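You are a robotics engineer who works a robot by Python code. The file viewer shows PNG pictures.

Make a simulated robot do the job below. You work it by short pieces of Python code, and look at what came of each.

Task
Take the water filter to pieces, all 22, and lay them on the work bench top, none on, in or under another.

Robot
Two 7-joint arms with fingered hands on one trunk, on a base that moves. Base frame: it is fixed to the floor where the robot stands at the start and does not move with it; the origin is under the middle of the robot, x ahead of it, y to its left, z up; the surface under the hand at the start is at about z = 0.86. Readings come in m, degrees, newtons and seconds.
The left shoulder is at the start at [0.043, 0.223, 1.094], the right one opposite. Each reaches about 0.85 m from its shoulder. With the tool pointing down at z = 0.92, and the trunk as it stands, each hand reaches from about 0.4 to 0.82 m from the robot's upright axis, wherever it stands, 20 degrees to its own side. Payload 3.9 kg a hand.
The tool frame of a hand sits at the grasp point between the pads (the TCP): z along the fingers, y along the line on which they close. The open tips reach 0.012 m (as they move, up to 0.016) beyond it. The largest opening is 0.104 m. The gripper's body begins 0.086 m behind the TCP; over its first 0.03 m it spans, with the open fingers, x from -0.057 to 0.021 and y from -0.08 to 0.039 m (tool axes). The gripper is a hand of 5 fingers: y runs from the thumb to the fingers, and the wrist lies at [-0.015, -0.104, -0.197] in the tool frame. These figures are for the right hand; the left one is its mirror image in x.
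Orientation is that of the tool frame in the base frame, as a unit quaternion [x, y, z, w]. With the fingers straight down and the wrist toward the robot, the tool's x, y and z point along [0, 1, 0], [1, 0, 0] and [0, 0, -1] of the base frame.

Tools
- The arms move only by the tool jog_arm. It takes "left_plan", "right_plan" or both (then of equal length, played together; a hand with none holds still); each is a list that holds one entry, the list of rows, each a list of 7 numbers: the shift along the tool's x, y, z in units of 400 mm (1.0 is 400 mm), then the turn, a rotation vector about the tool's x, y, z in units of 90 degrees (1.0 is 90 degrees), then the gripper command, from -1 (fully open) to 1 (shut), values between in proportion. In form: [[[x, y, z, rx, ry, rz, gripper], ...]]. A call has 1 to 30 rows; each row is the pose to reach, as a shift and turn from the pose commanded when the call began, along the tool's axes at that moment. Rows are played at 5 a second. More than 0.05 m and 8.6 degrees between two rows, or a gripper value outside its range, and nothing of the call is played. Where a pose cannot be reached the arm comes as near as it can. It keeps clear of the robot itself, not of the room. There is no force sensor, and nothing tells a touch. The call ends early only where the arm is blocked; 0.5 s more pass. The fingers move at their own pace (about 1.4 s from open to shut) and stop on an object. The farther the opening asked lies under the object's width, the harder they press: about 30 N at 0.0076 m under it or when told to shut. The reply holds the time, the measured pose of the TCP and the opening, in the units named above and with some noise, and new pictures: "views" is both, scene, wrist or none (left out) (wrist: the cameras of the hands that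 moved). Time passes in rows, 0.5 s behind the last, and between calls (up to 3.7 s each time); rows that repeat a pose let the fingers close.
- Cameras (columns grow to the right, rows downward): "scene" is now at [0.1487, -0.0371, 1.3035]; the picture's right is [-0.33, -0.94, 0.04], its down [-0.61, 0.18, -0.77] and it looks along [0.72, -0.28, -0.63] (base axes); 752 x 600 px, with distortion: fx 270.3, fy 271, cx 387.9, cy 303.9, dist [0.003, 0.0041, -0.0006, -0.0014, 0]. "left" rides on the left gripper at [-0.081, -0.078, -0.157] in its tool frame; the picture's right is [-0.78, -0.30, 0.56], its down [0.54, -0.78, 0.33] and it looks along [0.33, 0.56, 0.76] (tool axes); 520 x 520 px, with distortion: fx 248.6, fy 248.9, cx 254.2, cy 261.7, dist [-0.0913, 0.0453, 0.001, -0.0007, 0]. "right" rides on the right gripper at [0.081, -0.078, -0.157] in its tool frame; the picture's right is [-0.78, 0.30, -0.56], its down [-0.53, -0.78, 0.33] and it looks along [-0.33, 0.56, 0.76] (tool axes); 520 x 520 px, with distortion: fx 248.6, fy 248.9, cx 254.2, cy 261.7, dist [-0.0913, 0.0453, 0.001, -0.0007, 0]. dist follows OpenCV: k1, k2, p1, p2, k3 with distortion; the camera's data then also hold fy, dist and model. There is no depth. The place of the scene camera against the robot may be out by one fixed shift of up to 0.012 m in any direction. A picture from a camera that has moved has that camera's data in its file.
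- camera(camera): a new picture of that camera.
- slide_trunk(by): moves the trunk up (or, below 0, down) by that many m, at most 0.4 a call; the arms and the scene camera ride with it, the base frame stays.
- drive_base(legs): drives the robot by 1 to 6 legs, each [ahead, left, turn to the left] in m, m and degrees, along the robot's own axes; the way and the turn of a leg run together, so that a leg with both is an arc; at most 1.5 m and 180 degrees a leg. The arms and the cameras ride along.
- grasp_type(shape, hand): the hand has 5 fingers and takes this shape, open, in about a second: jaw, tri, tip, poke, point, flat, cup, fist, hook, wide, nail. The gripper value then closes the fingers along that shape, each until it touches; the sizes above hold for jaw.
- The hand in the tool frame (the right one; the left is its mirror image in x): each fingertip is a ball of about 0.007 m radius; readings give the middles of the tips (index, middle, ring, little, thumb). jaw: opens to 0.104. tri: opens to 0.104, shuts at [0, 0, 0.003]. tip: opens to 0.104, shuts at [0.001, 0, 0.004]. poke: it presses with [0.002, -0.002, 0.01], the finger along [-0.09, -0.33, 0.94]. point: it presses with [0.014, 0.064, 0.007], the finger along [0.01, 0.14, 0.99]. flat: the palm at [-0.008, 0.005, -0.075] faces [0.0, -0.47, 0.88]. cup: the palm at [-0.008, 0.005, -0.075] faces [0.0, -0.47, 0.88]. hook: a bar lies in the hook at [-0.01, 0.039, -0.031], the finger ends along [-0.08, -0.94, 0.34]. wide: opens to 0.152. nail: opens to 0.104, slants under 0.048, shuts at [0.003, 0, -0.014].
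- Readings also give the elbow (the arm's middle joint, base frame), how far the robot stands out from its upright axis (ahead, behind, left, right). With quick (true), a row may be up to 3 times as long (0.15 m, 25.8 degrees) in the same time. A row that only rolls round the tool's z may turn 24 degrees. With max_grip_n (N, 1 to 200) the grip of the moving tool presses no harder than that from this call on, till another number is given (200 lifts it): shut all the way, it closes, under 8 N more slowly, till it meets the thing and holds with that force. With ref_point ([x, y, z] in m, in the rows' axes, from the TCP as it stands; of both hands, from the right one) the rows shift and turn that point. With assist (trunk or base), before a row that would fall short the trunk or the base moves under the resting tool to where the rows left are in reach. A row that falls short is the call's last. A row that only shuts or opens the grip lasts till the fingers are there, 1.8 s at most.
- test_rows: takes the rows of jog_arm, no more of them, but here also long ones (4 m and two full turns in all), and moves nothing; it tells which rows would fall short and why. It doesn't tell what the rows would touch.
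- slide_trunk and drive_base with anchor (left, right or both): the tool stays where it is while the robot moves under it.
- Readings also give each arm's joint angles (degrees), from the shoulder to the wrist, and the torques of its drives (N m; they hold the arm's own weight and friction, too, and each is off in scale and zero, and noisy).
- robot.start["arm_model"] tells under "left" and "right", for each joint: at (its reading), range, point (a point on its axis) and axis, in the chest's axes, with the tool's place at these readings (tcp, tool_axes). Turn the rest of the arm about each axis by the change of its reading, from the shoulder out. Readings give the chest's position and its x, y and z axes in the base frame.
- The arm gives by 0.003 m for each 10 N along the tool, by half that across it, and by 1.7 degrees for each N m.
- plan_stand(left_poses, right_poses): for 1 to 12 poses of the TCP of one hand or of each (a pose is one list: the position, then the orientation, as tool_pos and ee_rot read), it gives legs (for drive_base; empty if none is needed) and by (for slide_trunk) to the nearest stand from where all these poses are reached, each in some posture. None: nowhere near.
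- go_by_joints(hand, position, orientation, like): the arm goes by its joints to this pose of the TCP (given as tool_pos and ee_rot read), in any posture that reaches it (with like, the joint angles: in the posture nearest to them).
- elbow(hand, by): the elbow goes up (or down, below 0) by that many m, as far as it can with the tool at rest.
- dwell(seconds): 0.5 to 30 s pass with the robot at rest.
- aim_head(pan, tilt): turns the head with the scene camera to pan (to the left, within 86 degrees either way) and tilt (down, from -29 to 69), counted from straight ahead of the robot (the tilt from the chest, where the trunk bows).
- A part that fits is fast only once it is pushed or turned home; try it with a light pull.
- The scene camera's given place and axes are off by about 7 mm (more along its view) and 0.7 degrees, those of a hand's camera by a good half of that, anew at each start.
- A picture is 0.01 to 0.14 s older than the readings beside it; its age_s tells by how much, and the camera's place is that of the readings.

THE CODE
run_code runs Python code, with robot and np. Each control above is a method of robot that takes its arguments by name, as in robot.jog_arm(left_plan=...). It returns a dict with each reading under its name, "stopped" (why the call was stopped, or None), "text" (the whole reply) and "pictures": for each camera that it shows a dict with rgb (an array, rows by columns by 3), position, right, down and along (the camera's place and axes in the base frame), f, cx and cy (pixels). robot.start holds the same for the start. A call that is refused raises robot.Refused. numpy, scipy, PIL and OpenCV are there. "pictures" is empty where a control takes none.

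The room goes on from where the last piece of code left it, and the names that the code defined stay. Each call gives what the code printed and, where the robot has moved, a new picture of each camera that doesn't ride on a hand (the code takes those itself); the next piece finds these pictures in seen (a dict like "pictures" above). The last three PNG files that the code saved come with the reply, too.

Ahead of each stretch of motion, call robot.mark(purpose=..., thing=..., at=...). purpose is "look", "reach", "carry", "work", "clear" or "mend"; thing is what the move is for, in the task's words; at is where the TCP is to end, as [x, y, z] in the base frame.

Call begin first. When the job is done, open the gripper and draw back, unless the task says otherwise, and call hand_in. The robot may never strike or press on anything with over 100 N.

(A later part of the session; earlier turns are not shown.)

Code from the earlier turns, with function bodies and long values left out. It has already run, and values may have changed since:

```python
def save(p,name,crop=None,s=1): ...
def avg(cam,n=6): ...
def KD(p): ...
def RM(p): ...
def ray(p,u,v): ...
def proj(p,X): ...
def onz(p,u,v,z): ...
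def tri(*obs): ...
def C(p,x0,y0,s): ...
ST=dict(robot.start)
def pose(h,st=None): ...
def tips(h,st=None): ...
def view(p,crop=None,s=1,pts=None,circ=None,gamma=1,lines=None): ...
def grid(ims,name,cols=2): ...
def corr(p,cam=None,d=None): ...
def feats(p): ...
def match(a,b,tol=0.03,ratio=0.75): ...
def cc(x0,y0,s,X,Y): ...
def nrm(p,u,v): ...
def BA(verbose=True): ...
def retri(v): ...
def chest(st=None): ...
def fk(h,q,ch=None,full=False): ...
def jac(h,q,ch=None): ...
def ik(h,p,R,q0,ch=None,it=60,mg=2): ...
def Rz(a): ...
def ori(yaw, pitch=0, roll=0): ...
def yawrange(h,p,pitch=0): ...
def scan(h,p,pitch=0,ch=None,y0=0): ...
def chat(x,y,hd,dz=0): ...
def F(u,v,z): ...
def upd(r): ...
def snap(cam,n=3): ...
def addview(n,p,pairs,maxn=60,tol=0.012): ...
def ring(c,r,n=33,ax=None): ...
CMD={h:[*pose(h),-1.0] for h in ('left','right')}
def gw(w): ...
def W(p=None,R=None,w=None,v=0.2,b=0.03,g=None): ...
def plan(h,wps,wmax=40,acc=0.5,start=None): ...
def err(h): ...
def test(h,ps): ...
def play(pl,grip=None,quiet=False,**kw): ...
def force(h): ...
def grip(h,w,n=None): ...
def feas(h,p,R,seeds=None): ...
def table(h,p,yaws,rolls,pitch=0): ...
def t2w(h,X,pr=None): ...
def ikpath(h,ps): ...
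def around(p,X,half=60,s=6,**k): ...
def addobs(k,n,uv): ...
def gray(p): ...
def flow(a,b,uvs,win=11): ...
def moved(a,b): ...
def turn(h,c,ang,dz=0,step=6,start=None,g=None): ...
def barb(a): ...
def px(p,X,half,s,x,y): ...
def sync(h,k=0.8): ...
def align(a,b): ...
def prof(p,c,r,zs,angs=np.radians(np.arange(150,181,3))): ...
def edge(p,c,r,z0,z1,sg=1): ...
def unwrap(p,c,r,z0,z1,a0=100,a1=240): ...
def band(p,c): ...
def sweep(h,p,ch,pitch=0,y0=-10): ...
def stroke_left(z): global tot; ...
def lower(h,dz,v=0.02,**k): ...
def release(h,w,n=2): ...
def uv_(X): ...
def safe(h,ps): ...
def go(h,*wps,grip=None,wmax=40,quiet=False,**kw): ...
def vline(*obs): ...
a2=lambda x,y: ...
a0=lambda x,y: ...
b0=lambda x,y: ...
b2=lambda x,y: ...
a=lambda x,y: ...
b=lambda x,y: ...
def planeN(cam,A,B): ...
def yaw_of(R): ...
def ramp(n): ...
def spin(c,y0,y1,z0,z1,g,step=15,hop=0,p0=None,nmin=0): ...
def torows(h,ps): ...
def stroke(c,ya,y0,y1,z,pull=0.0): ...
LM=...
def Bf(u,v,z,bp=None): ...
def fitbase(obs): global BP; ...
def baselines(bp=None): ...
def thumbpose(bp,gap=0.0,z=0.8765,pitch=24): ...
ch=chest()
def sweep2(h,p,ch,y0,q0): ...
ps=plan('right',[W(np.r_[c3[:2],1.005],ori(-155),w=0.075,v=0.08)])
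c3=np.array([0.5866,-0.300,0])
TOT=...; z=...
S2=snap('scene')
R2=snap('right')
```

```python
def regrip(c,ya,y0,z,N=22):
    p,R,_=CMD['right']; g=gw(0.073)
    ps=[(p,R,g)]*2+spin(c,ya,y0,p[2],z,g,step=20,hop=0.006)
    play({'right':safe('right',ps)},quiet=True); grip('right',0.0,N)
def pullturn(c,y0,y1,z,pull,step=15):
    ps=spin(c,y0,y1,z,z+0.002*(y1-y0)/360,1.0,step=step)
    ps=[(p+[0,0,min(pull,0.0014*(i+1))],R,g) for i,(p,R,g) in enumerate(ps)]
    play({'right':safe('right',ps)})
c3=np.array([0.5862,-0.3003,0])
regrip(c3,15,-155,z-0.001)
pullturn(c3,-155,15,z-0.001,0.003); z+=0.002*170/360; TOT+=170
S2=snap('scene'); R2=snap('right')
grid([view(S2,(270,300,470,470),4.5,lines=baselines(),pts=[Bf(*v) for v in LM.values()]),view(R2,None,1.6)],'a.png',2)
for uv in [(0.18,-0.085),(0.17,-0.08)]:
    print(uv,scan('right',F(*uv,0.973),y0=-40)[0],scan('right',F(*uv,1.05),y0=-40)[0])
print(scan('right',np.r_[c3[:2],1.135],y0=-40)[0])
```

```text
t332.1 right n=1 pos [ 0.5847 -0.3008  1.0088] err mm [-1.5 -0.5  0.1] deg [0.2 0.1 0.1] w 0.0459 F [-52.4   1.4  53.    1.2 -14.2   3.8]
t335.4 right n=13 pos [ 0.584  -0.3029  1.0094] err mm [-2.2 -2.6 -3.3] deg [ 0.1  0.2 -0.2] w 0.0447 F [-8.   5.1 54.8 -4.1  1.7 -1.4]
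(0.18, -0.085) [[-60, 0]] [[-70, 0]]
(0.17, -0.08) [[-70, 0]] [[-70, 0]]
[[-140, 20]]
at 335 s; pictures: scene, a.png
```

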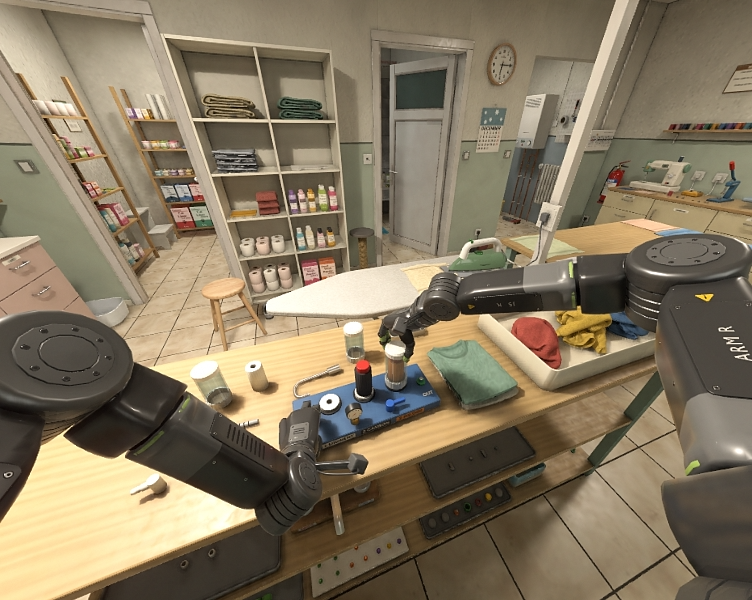

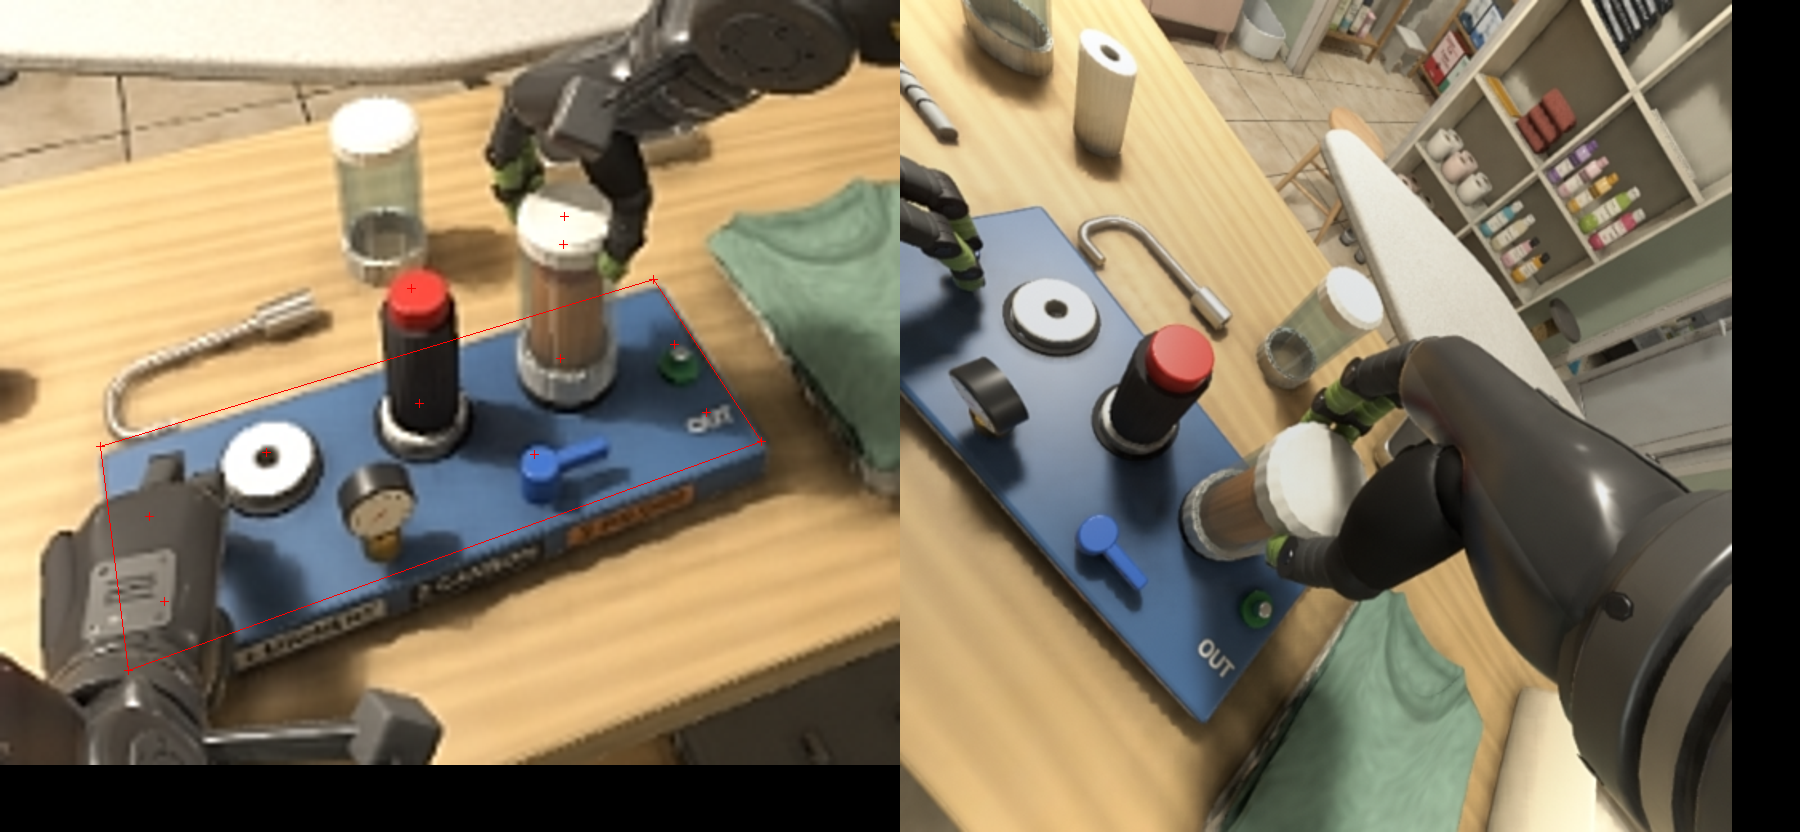

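```python
c3=np.array([0.5855,-0.3015,0])
regrip(c3,15,-155,z-0.001)
pullturn(c3,-155,-35,z-0.001,0.003,step=12); z+=0.002*120/360; TOT+=120
S2=snap('scene'); R2=snap('right')
grid([view(S2,(270,300,470,470),4.5,lines=baselines(),pts=[Bf(*v) for v in LM.values()]),view(R2,None,1.6)],'a.png',2)
```

```text
t341.2 right n=1 pos [ 0.5839 -0.3013  1.0088] err mm [-1.6  0.2 -0.9] deg [ 0.4 -0.1 -0.1] w 0.0509 F [-51.3   1.7  48.9   1.2 -13.7   3.6]
t344.8 right n=12 pos [ 0.5822 -0.3018  1.0135] err mm [-3.3 -0.3  0.2] deg [ 0.  -0.3  0. ] w 0.0458 F [-9.   1.4 43.  -0.5  1.4  0.4]
at 345 s; pictures: scene, a.png
```

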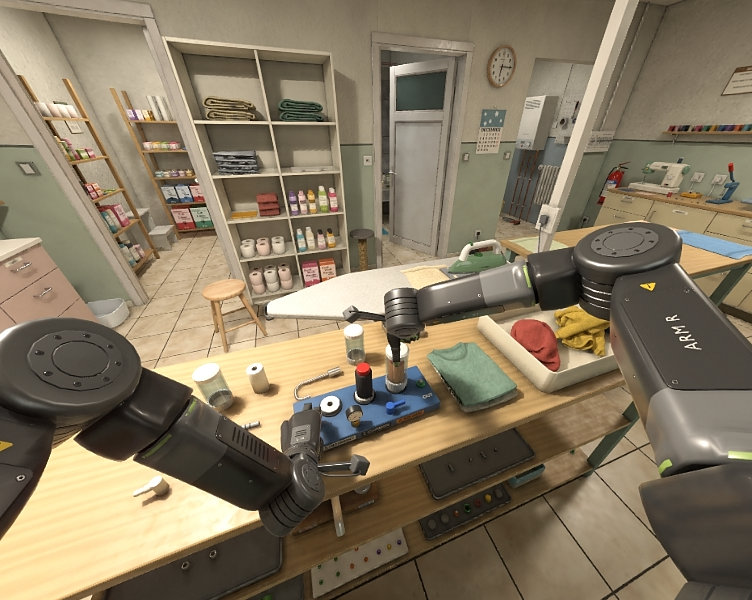

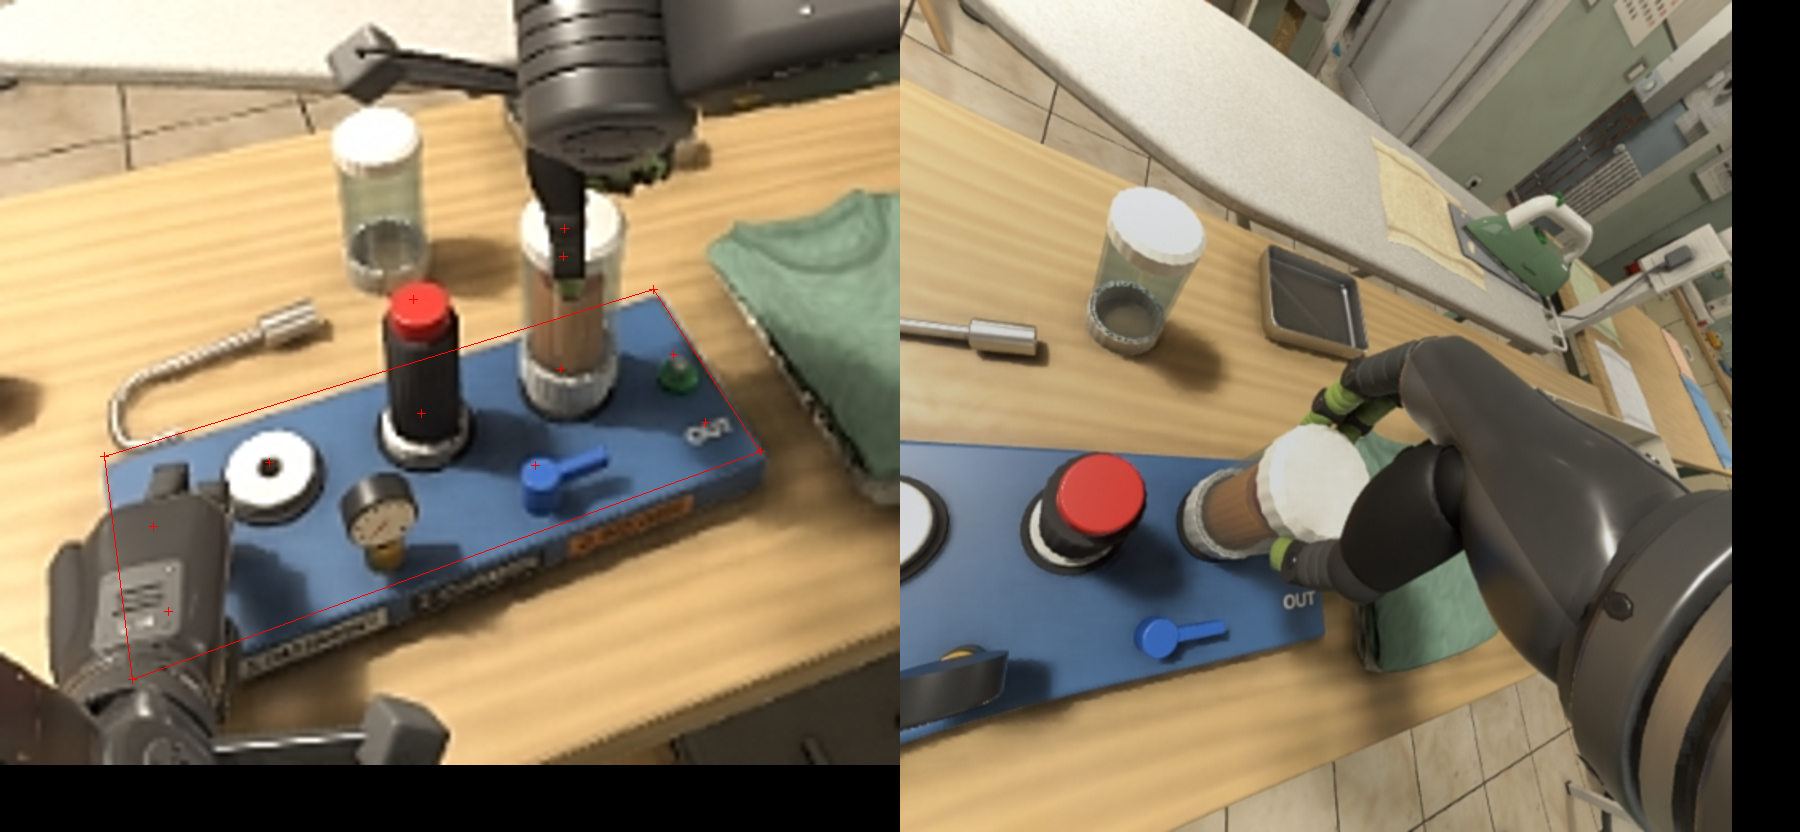

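```python
robot.mark(purpose='carry',thing='third filter housing',at=[float(x) for x in F(0.17,-0.085,0.973)])
go('right',W(CMD['right'][0]+[-0.002,0,0.006],v=0.015))
S3=snap('scene'); R3=snap('right')
X=np.r_[c3[:2],0.95]
grid([around(S2,X,40,7),around(S3,X,40,7),around(R2,X,80,3.5),around(R3,X,80,3.5)],'a.png',2)
```

```text
t345.7 right n=3 pos [ 0.582  -0.3011  1.0191] err mm [-1.5  0.4 -0.2] deg [ 0.  -0.3  0. ] w 0.0458 F [-12.6   0.4  45.6  -0.2   1.2   0.6]
at 346 s; pictures: scene, a.png
```

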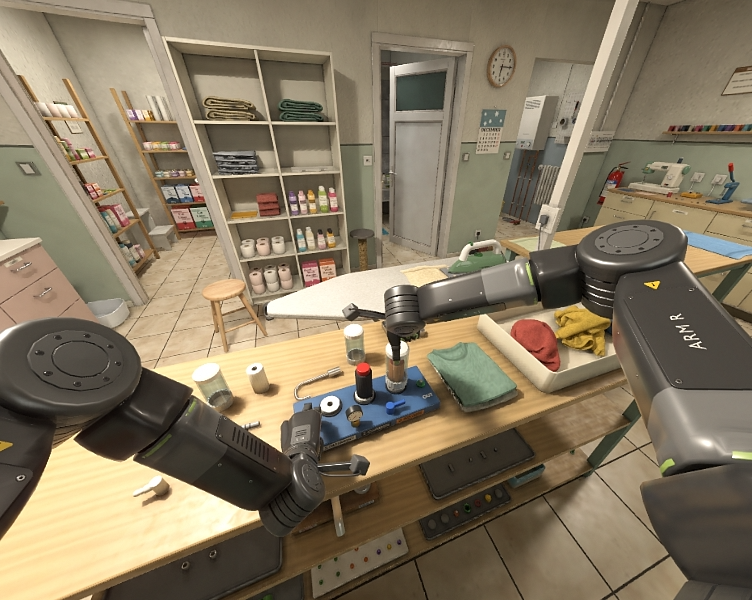

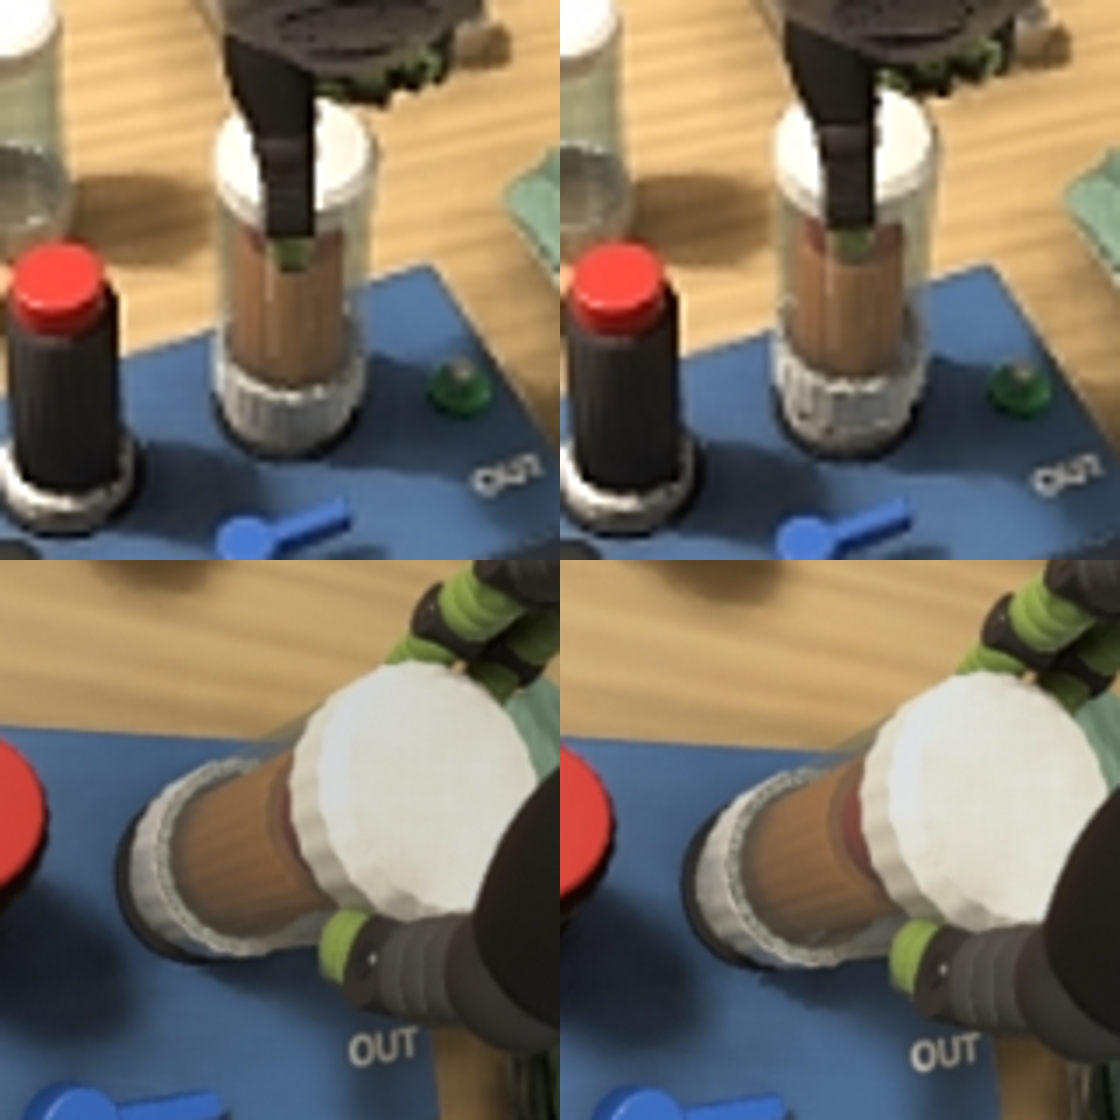

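```python
q=C(R2,0,0,1.6)
for nm,(x,y) in dict(h2=(226,318),tray1=(366,335),tray2=(455,358),spout=(135,345)).items():
    X=onz(*q(x,y),0.864); print(nm,uv_(X))
print('base BR',uv_(Bf(*LM['BR'])),uv_(Bf(0.049,-0.08,0)))
p=CMD['right'][0]
go('right',W([0.5822,-0.3012,p[2]+0.01],v=0.04,b=0.005),W([0.5822,-0.3012,1.125],v=0.08),grip=23)
S3=snap('scene'); R3=snap('right')
tg=F(0.165,-0.092,0.862)
grid([view(S3,(270,280,470,470),4.5,lines=[ring(tg,0.03)]),view(R3,None,1.7,lines=[ring(tg,0.03)])],'a.png',2)
```

```text
h2 [ 0.195 -0.006  0.864]
tray1 [ 0.225 -0.139  0.864]
tray2 [ 0.235 -0.257  0.864]
spout [0.149 0.05  0.864]
base BR [ 0.089 -0.17   0.888] [ 0.08  -0.073  0.   ]
t347.8 right n=8 pos [ 0.5801 -0.3013  1.1248] err mm [-2.1 -0.1 -0.2] deg [ 0.  -0.3  0. ] w 0.0458 F [-9.6  5.3 39.8 -1.4  1.1 -0.3]
at 348 s; pictures: scene, a.png
```

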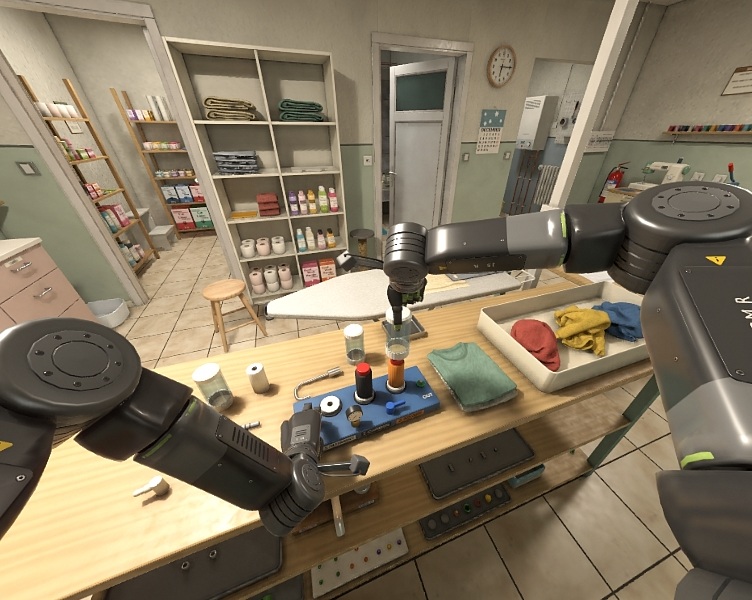

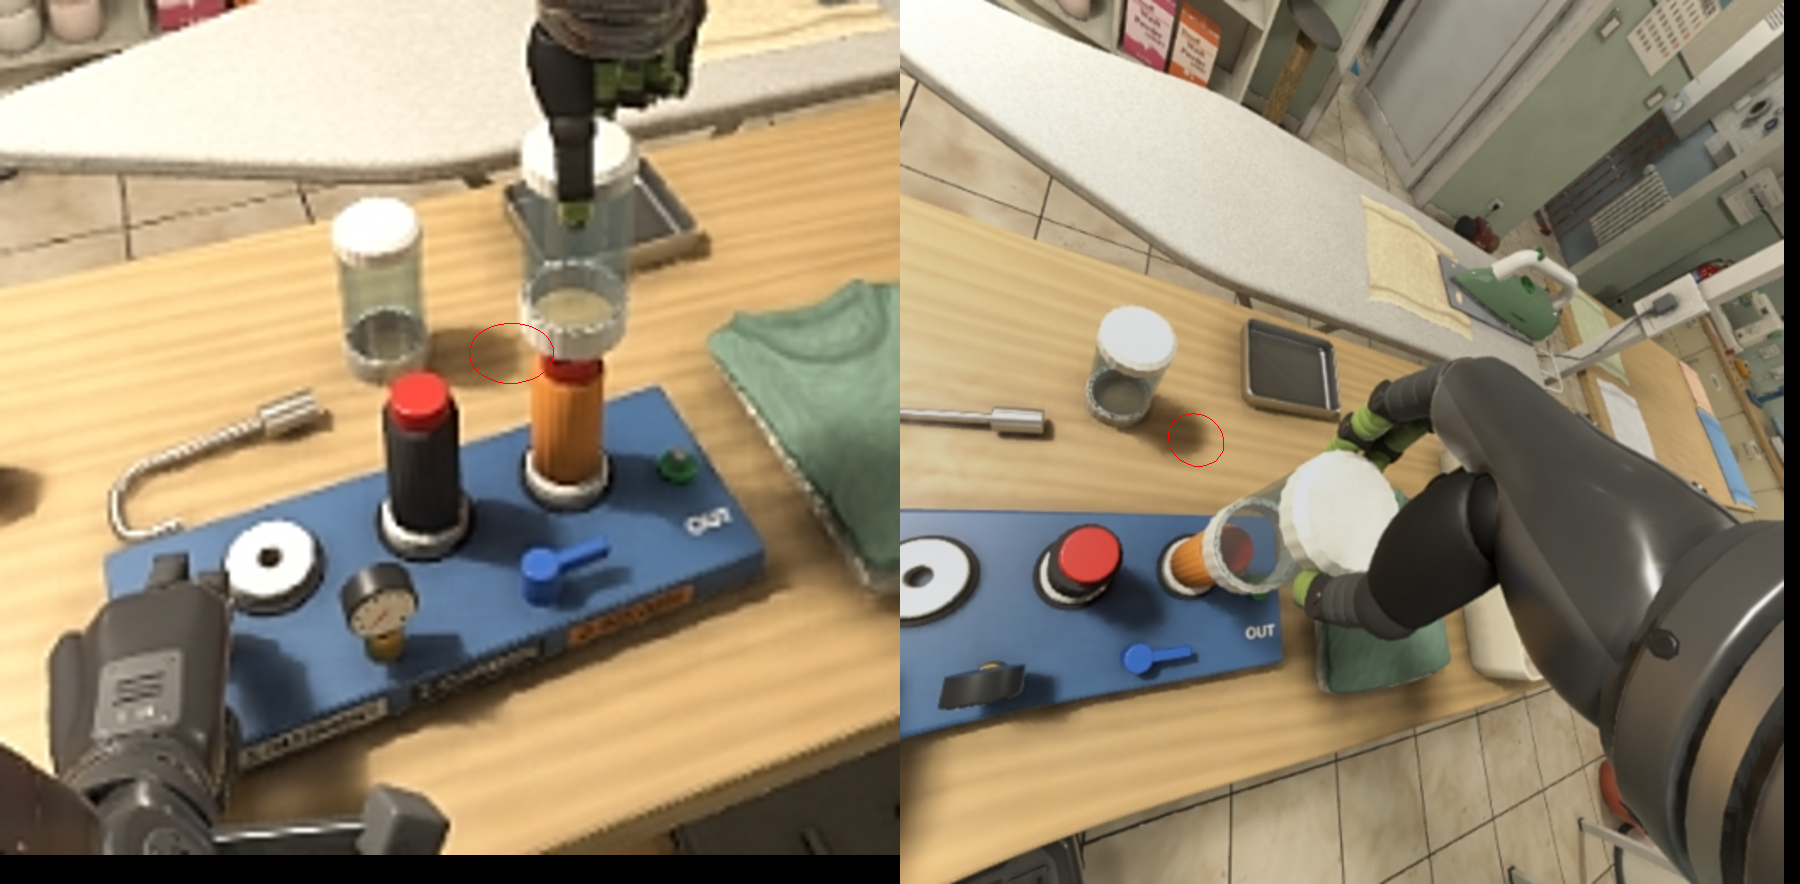

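```python
tg=F(0.18,-0.088,0.979)
pr=plan('right',[W(tg+[-0.02,0,0.14],ori(-30),v=0.18,b=0.05),W(tg+[0,0,0.02],v=0.15,b=0.01),W(tg,v=0.04)])
pl_=plan('left',[W(CMD['left'][0]+[-0.012,0.002,0.012],v=0.05,b=0.01),W(CMD['left'][0]+[-0.02,0.004,0.07],v=0.12)])
print(test('right',pr)[:150]); print(test('left',pl_)[:150])
safe('right',pr); safe('left',pl_)
play({'right':pr,'left':pl_})
lower('right',0.005,v=0.012)
S3=snap('scene'); R3=snap('right'); L3=snap('left')
grid([view(S3,(270,280,470,470),4.5),view(R3,None,1.7)],'a.png',2)
```

```text
every row is in reach
right fingertips at the last pose, as now bent (base frame): [[0.761, -0.342, 0.974], [0.752, -0.358, 0.974], [0.714, -0.354, 1.
every row is in reach
left fingertips at the last pose, as now bent (base frame): [[0.558, -0.078, 0.976], [0.563, -0.062, 0.976], [0.506, -0.028, 1.0
t350.4 right n=11 pos [ 0.7298 -0.3344  0.9778] err mm [-0.8 -0.1 -1.2] deg [-0.   0.3 -0.3] w 0.0458 F [-39.1   6.   49.   -1.2  -4.4   0.5]
t350.4 left n=11 pos [ 0.5277 -0.0601  0.9646] err mm [0.8 0.1 0.3] deg [-0.5  0.1  0.3] w 0.0607 F [ 7.   6.5 54.9  5.3  6.4 -3.2]
t351.3 right n=3 pos [ 0.7296 -0.3345  0.9727] err mm [-1.  -0.2 -1.3] deg [ 0.   0.  -0.3] w 0.0458 F [-38.6   4.6  49.1  -0.8  -4.2   0.7]
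at 351 s; pictures: scene, a.png
```

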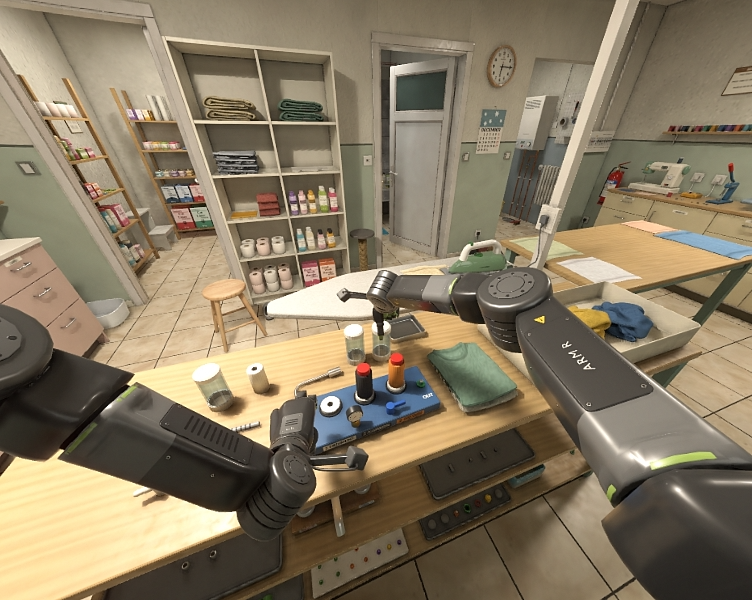

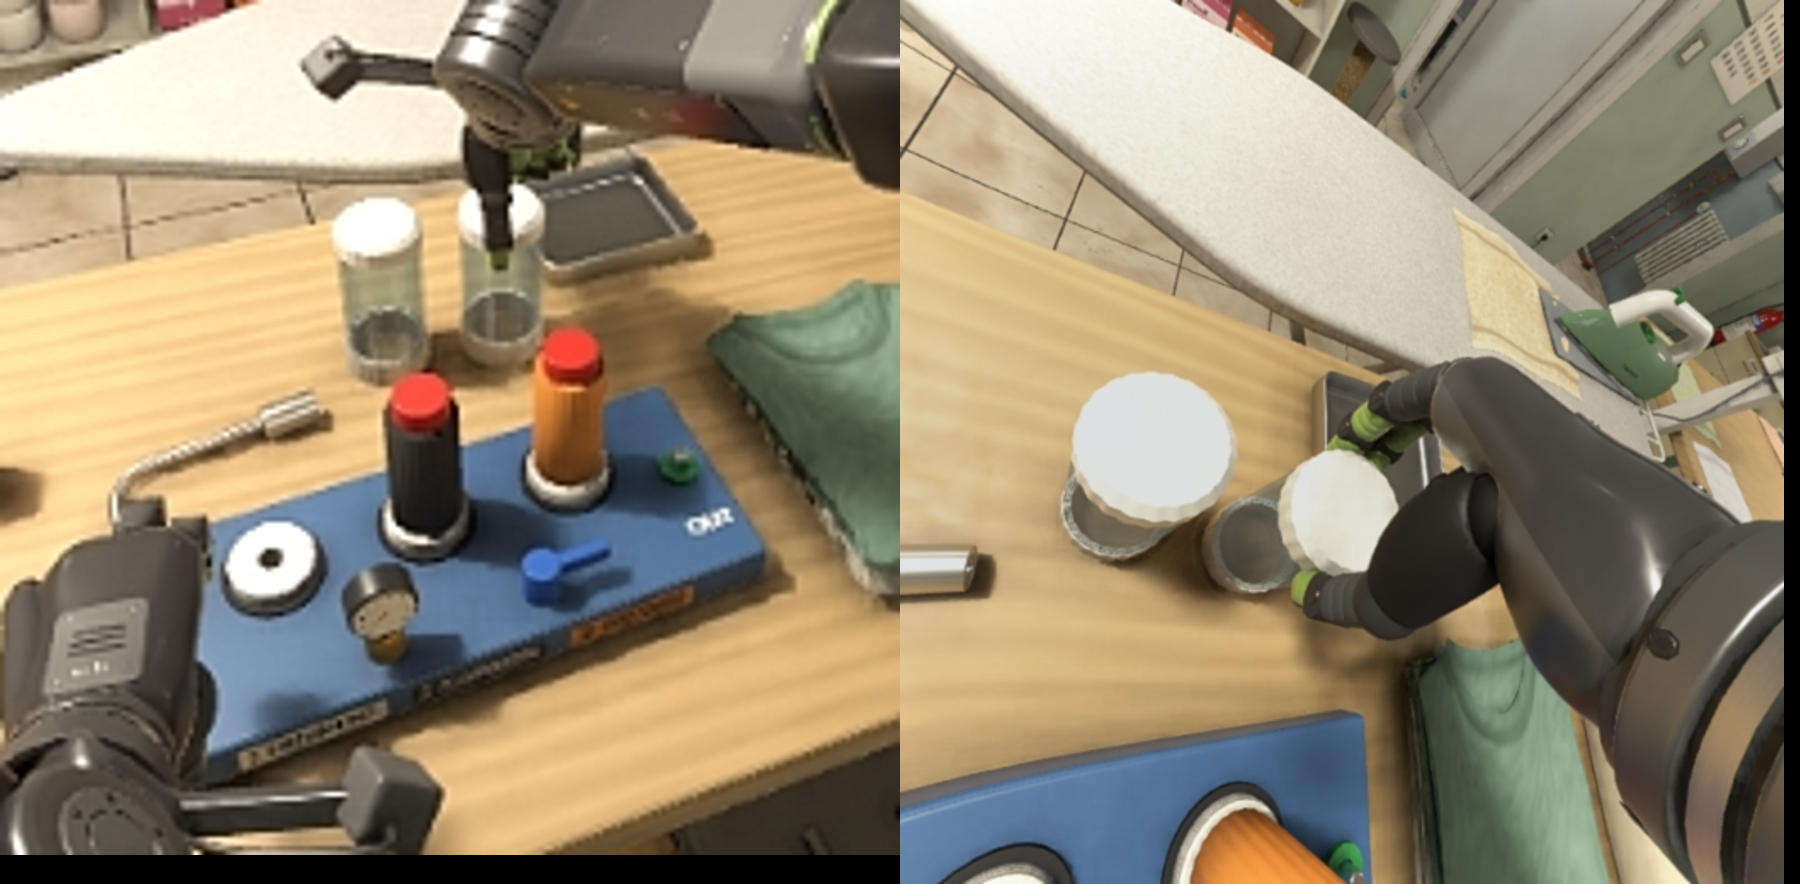

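```python
lower('right',0.003,v=0.01)
R4=snap('right'); X=pose('right')[0]-[0,0,0.07]
grid([around(R3,X,70,5),around(R4,X,70,5)],'a.png',2)
```

```text
t351.9 right n=2 pos [ 0.732  -0.333   0.9703] err mm [ 1.4  1.3 -0.7] deg [ 0.   0.2 -0.2] w 0.0458 F [-33.7   5.1  48.7  -0.9  -3.3   0.4]
at 352 s; pictures: scene, a.png
```

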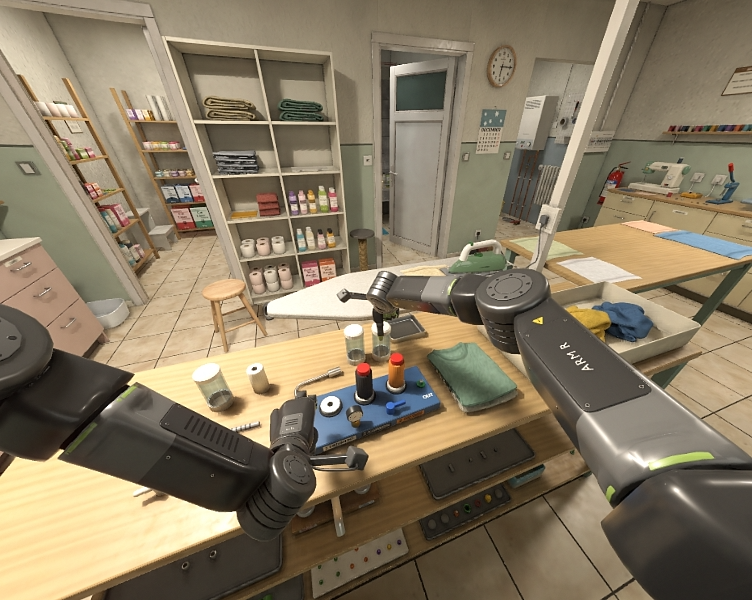

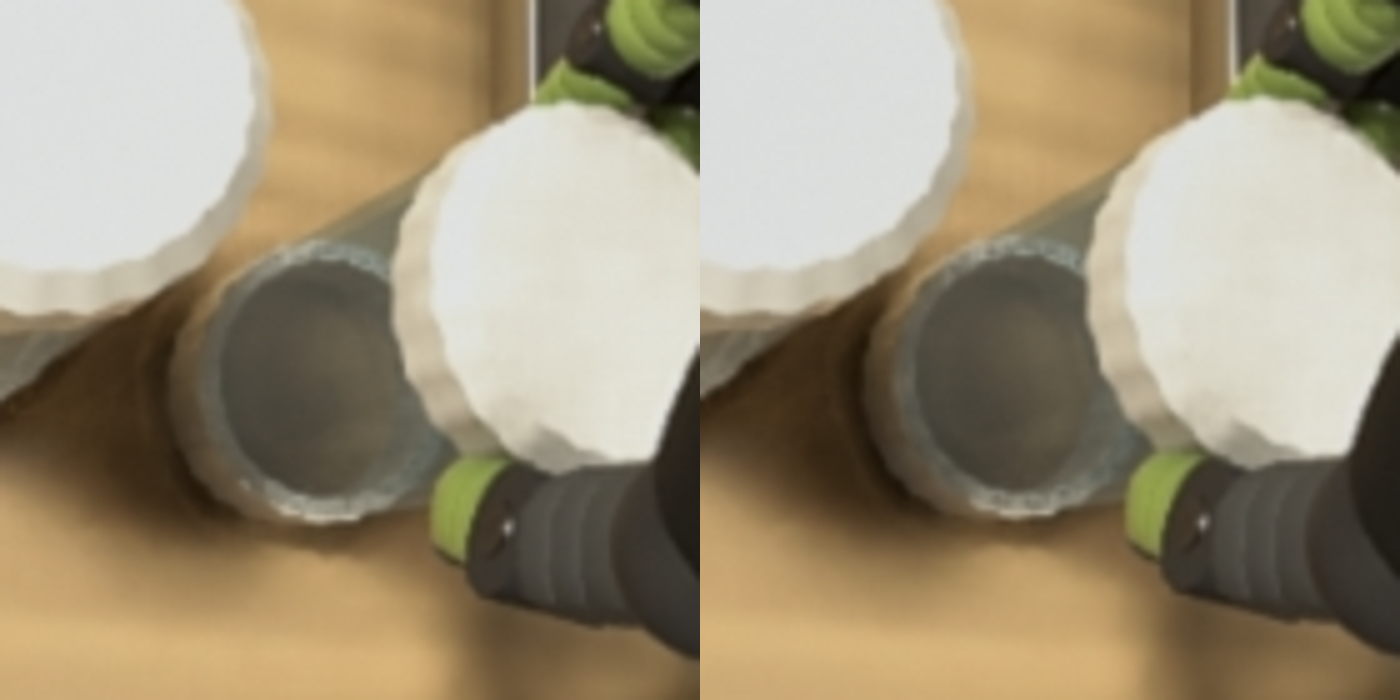

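```python
S4=snap('scene')
h2=F(0.194,-0.008,0.983); h3=pose('right')[0]+[0.002,0,0.01]
grid([view(S4,(335,310,405,370),12),view(R4,(90,200,310,370),4)],'a.png',2)
```

```text
at 352 s; pictures: a.png
```

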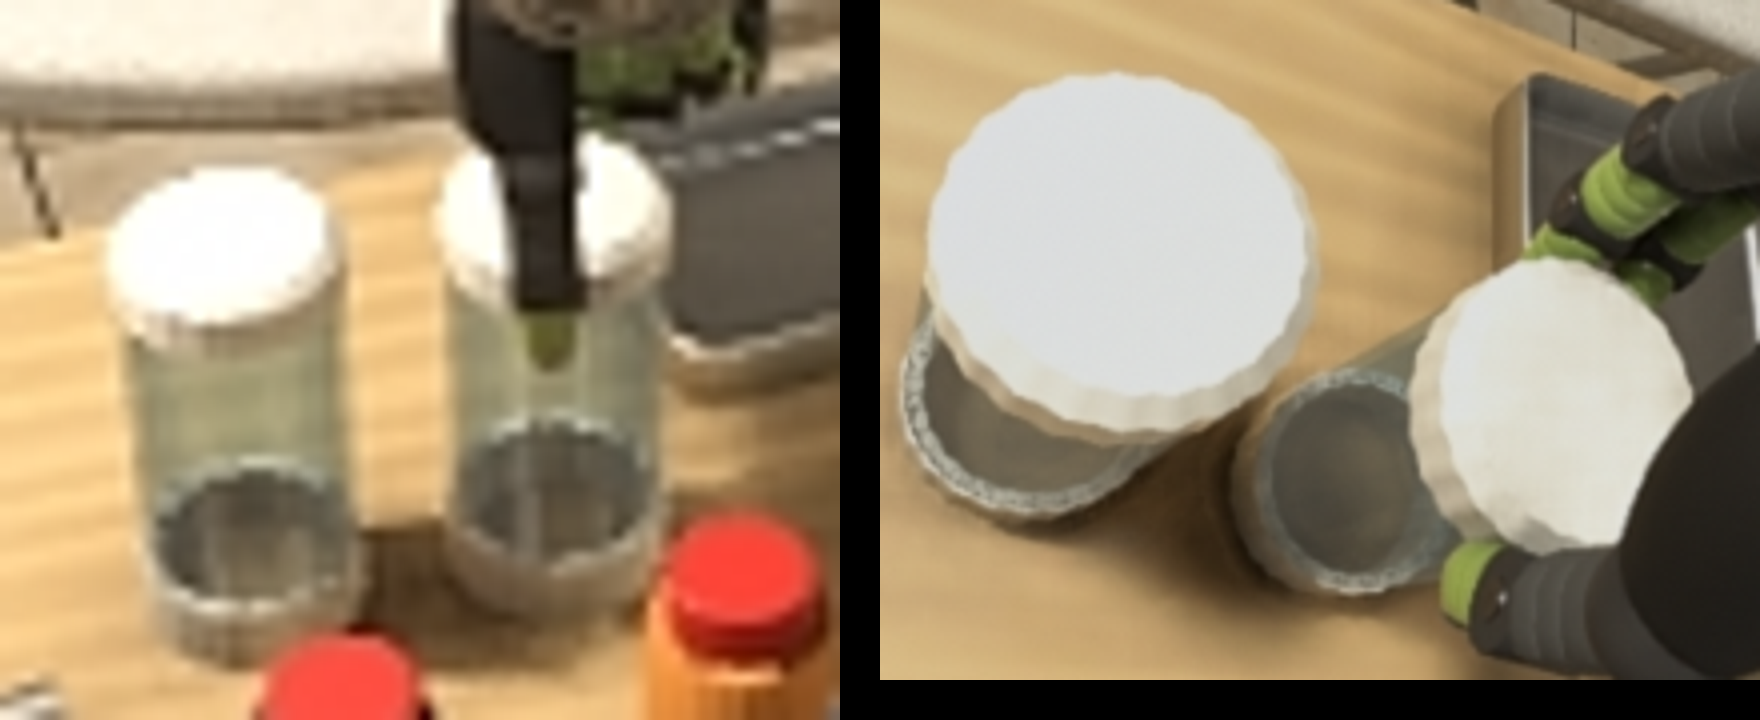

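```python
a=C(S4,335,310,12); b=C(R4,90,200,4)
print(tri(a(220,248),b(1118-880,236)), tri(a(556,206),b(1570-880,405)))
print(tri(a(250,533),b(1035-880,385)), tri(a(555,490),b(1355-880,478)))
print(pose('right')[0])
```

```text
(array([ 0.759 , -0.2554,  0.9757]), [0.0005, 0.0005]) (array([ 0.7305, -0.335 ,  0.9781]), [0.0001, 0.0001])
(array([ 0.7568, -0.2564,  0.8812]), [0.0004, 0.0004]) (array([ 0.7313, -0.3339,  0.8818]), [0.0003, 0.0003])
[ 0.732  -0.333   0.9703]
at 352 s; pictures: none, as the robot has not moved
```

```python
lower('right',0.0015,v=0.01)
L3=snap('left'); S4=snap('scene')
pts=[Bf(*v) for k,v in LM.items() if k!='cap3']
view(S4,(280,330,480,470),7,pts=pts).save('a.png')
view(L3,None,2,pts=pts,gamma=1.8).save('b.png')
```

```text
t352.3 right n=1 pos [ 0.7307 -0.3345  0.969 ] err mm [ 0.1 -0.2 -0.5] deg [ 0.   0.  -0.3] w 0.0457 F [-39.2   4.5  49.3  -0.8  -4.2   0.7]
at 352 s; pictures: scene, a.png, b.png
```

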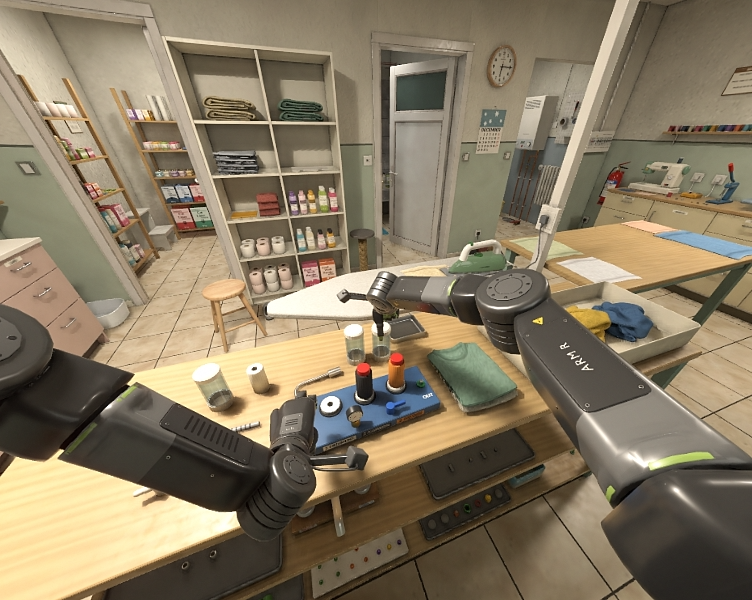

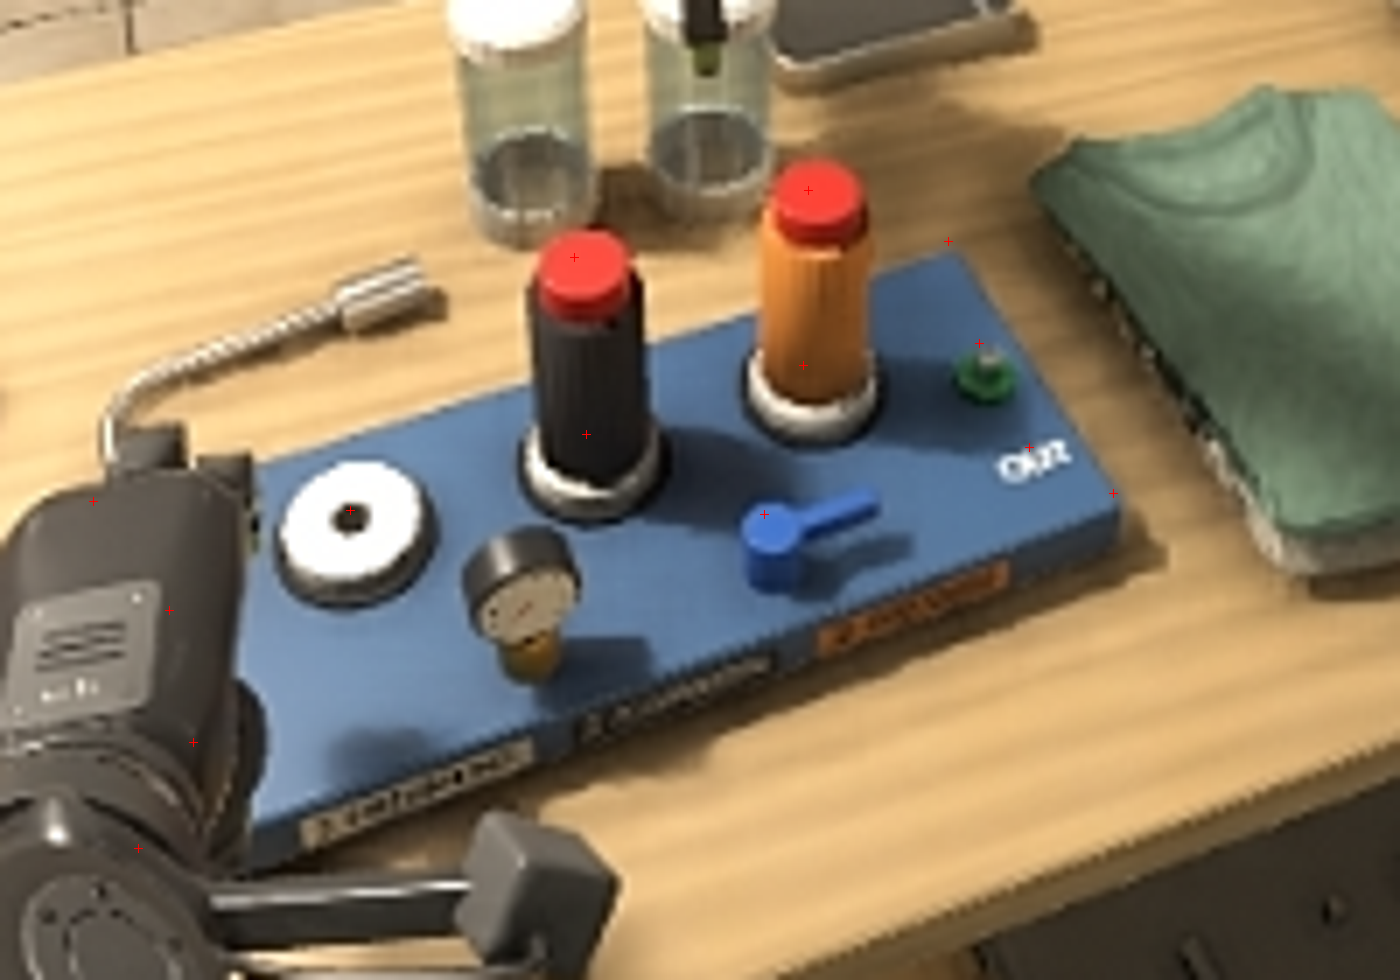

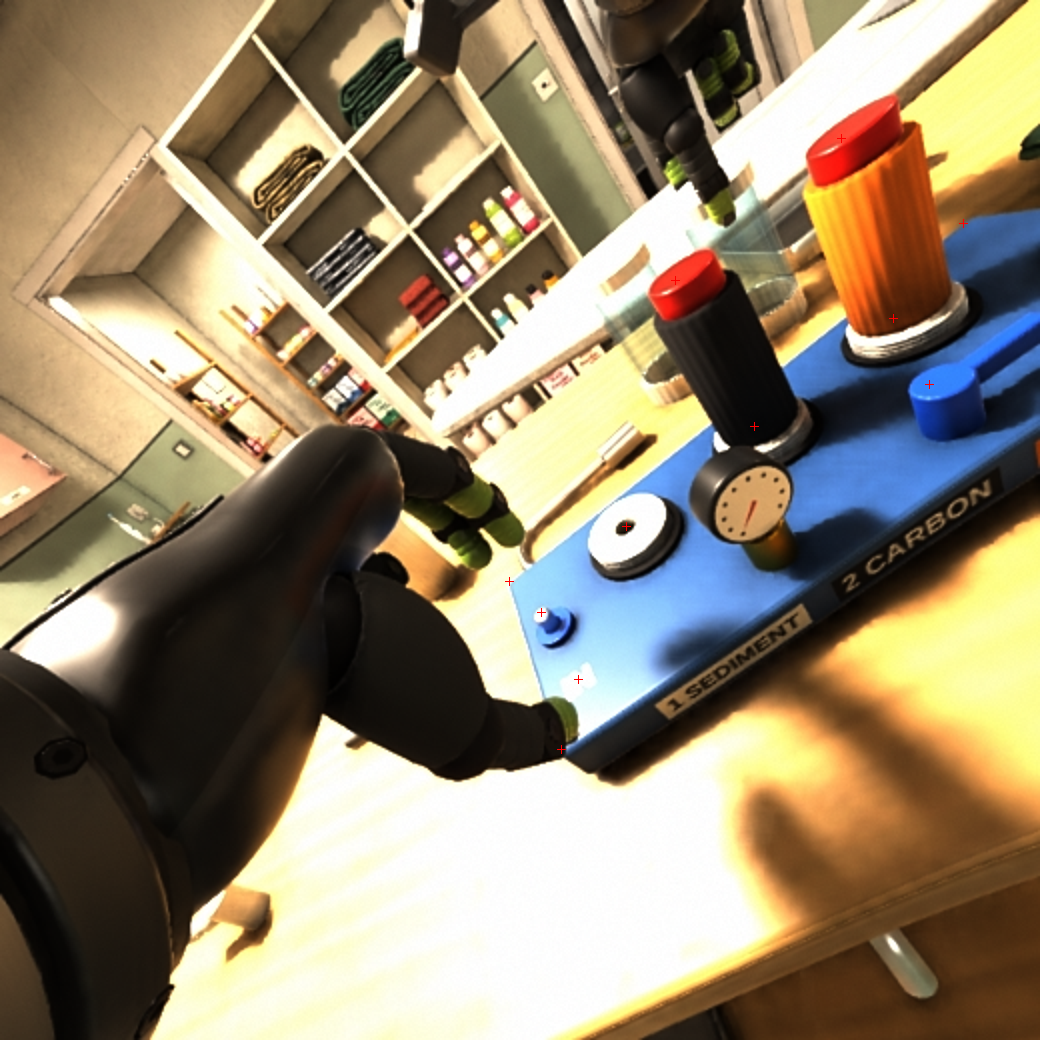

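```python
a=C(S4,280,330,7); l=C(L3,0,0,2)
fitbase([('boss1',a(350,518)),('red2',a(584,268)),('red3',a(818,194)),('valve',a(772,528)),('OUT',a(1034,462)),('stubO',a(990,356)),('FR',a(1120,508)),('BR',a(955,250)),('boss1',l(625,527)),('stubI',l(541,614)),('IN',l(578,681)),('valve',l(942,384)),('BL',l(510,582)),('red3',l(852,130)),('red2',l(682,275))])
print('red3',tri(a(818,194),l(852,130)),Bf(*LM['red3'])); print('red2',tri(a(584,268),l(682,275)),Bf(*LM['red2']))
print('shirt',uv_(onz(*a(1030,182),0.885)),uv_(onz(*a(1075,140),0.888)),uv_(onz(*a(1265,88),0.888)),uv_(onz(*a(1285,575),0.864)))
print('tray',uv_(onz(*a(790,92),0.863)),uv_(onz(*a(1020,35),0.863)))
print('edge',uv_(onz(*a(800,965),0.862)),uv_(onz(*a(1390,730),0.862)))
for uv in [(0.17,-0.17),(0.17,-0.245),(0.165,-0.30)]:
    print(uv,scan('right',F(*uv,0.8735),y0=-40)[0],scan('right',F(*uv,0.94),y0=-40)[0],scan('right',F(*uv,1.08),y0=-40)[0])
for nm in ('red2','red3'):
    print(nm,'left',scan('left',Bf(*LM[nm]),y0=-30)[0],scan('left',Bf(*LM[nm])+[0,0,0.085],y0=-30)[0])
```

```text
base [ 0.5943 -0.212  -8.2152] [ 0.019 -0.     0.   ] res [0.7 0.5 0.7 0.5 0.5 0.3 0.4 0.5 2.2 1.4 0.9 1.2 0.9 1.8 1.8]
red3 (array([ 0.5825, -0.3005,  0.9958]), [0.0001, 0.0001]) [ 0.5816 -0.2998  0.9945]
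red2 (array([ 0.5902, -0.2111,  0.9971]), [0.0003, 0.0003]) [ 0.5943 -0.212   0.9945]
shirt [ 0.116 -0.219  0.885] [ 0.132 -0.248  0.888] [ 0.14  -0.349  0.888] [-0.081 -0.24   0.864]
tray [ 0.226 -0.141  0.863] [ 0.235 -0.266  0.863]
edge [-0.161 -0.026  0.862] [-0.145 -0.245  0.862]
(0.17, -0.17) [[-60, -10]] [[-70, -10]] [[-80, -10]]
(0.17, -0.245) [[-60, -20]] [[-70, -20]] [[-80, -10]]
(0.165, -0.3) [[-50, -30]] [[-70, -20]] [[-80, -20]]
red2 left [[-60, 20]] [[-60, 20]]
red3 left [[-60, -30]] [[-60, -30]]
at 352 s; pictures: none, as the robot has not moved
```

```python
robot.mark(purpose='clear',thing='third filter housing',at=[float(x) for x in CMD['right'][0]+[0,0,0.05]])
play({'right':release('right',0.074,3)},quiet=True)
k3=np.array([0.582,-0.3002,0.994])
robot.mark(purpose='reach',thing='third red cartridge cap',at=[float(x) for x in k3])
p=CMD['right'][0]
go('right',W(p+[0,0,0.065],v=0.1,b=0.025),W(k3+[0,0,0.045],ori(-20),w=0.052,v=0.18,b=0.02),W(k3+[0,0,0.025],v=0.08))
R4=snap('right'); S4=snap('scene')
grid([around(R4,k3,70,6,lines=[ring(k3+[0,0,0.0005],0.016)]),view(S4,(320,300,450,410),7)],'a.png',2)
```

```text
t356.4 right n=9 pos [ 0.5829 -0.2996  1.0179] err mm [ 0.9  0.6 -1.1] deg [-0.1  0.1  0. ] w 0.0495 F [-11.6   0.4  43.9  -1.1   1.9   0.3]
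at 356 s; pictures: scene, a.png
```

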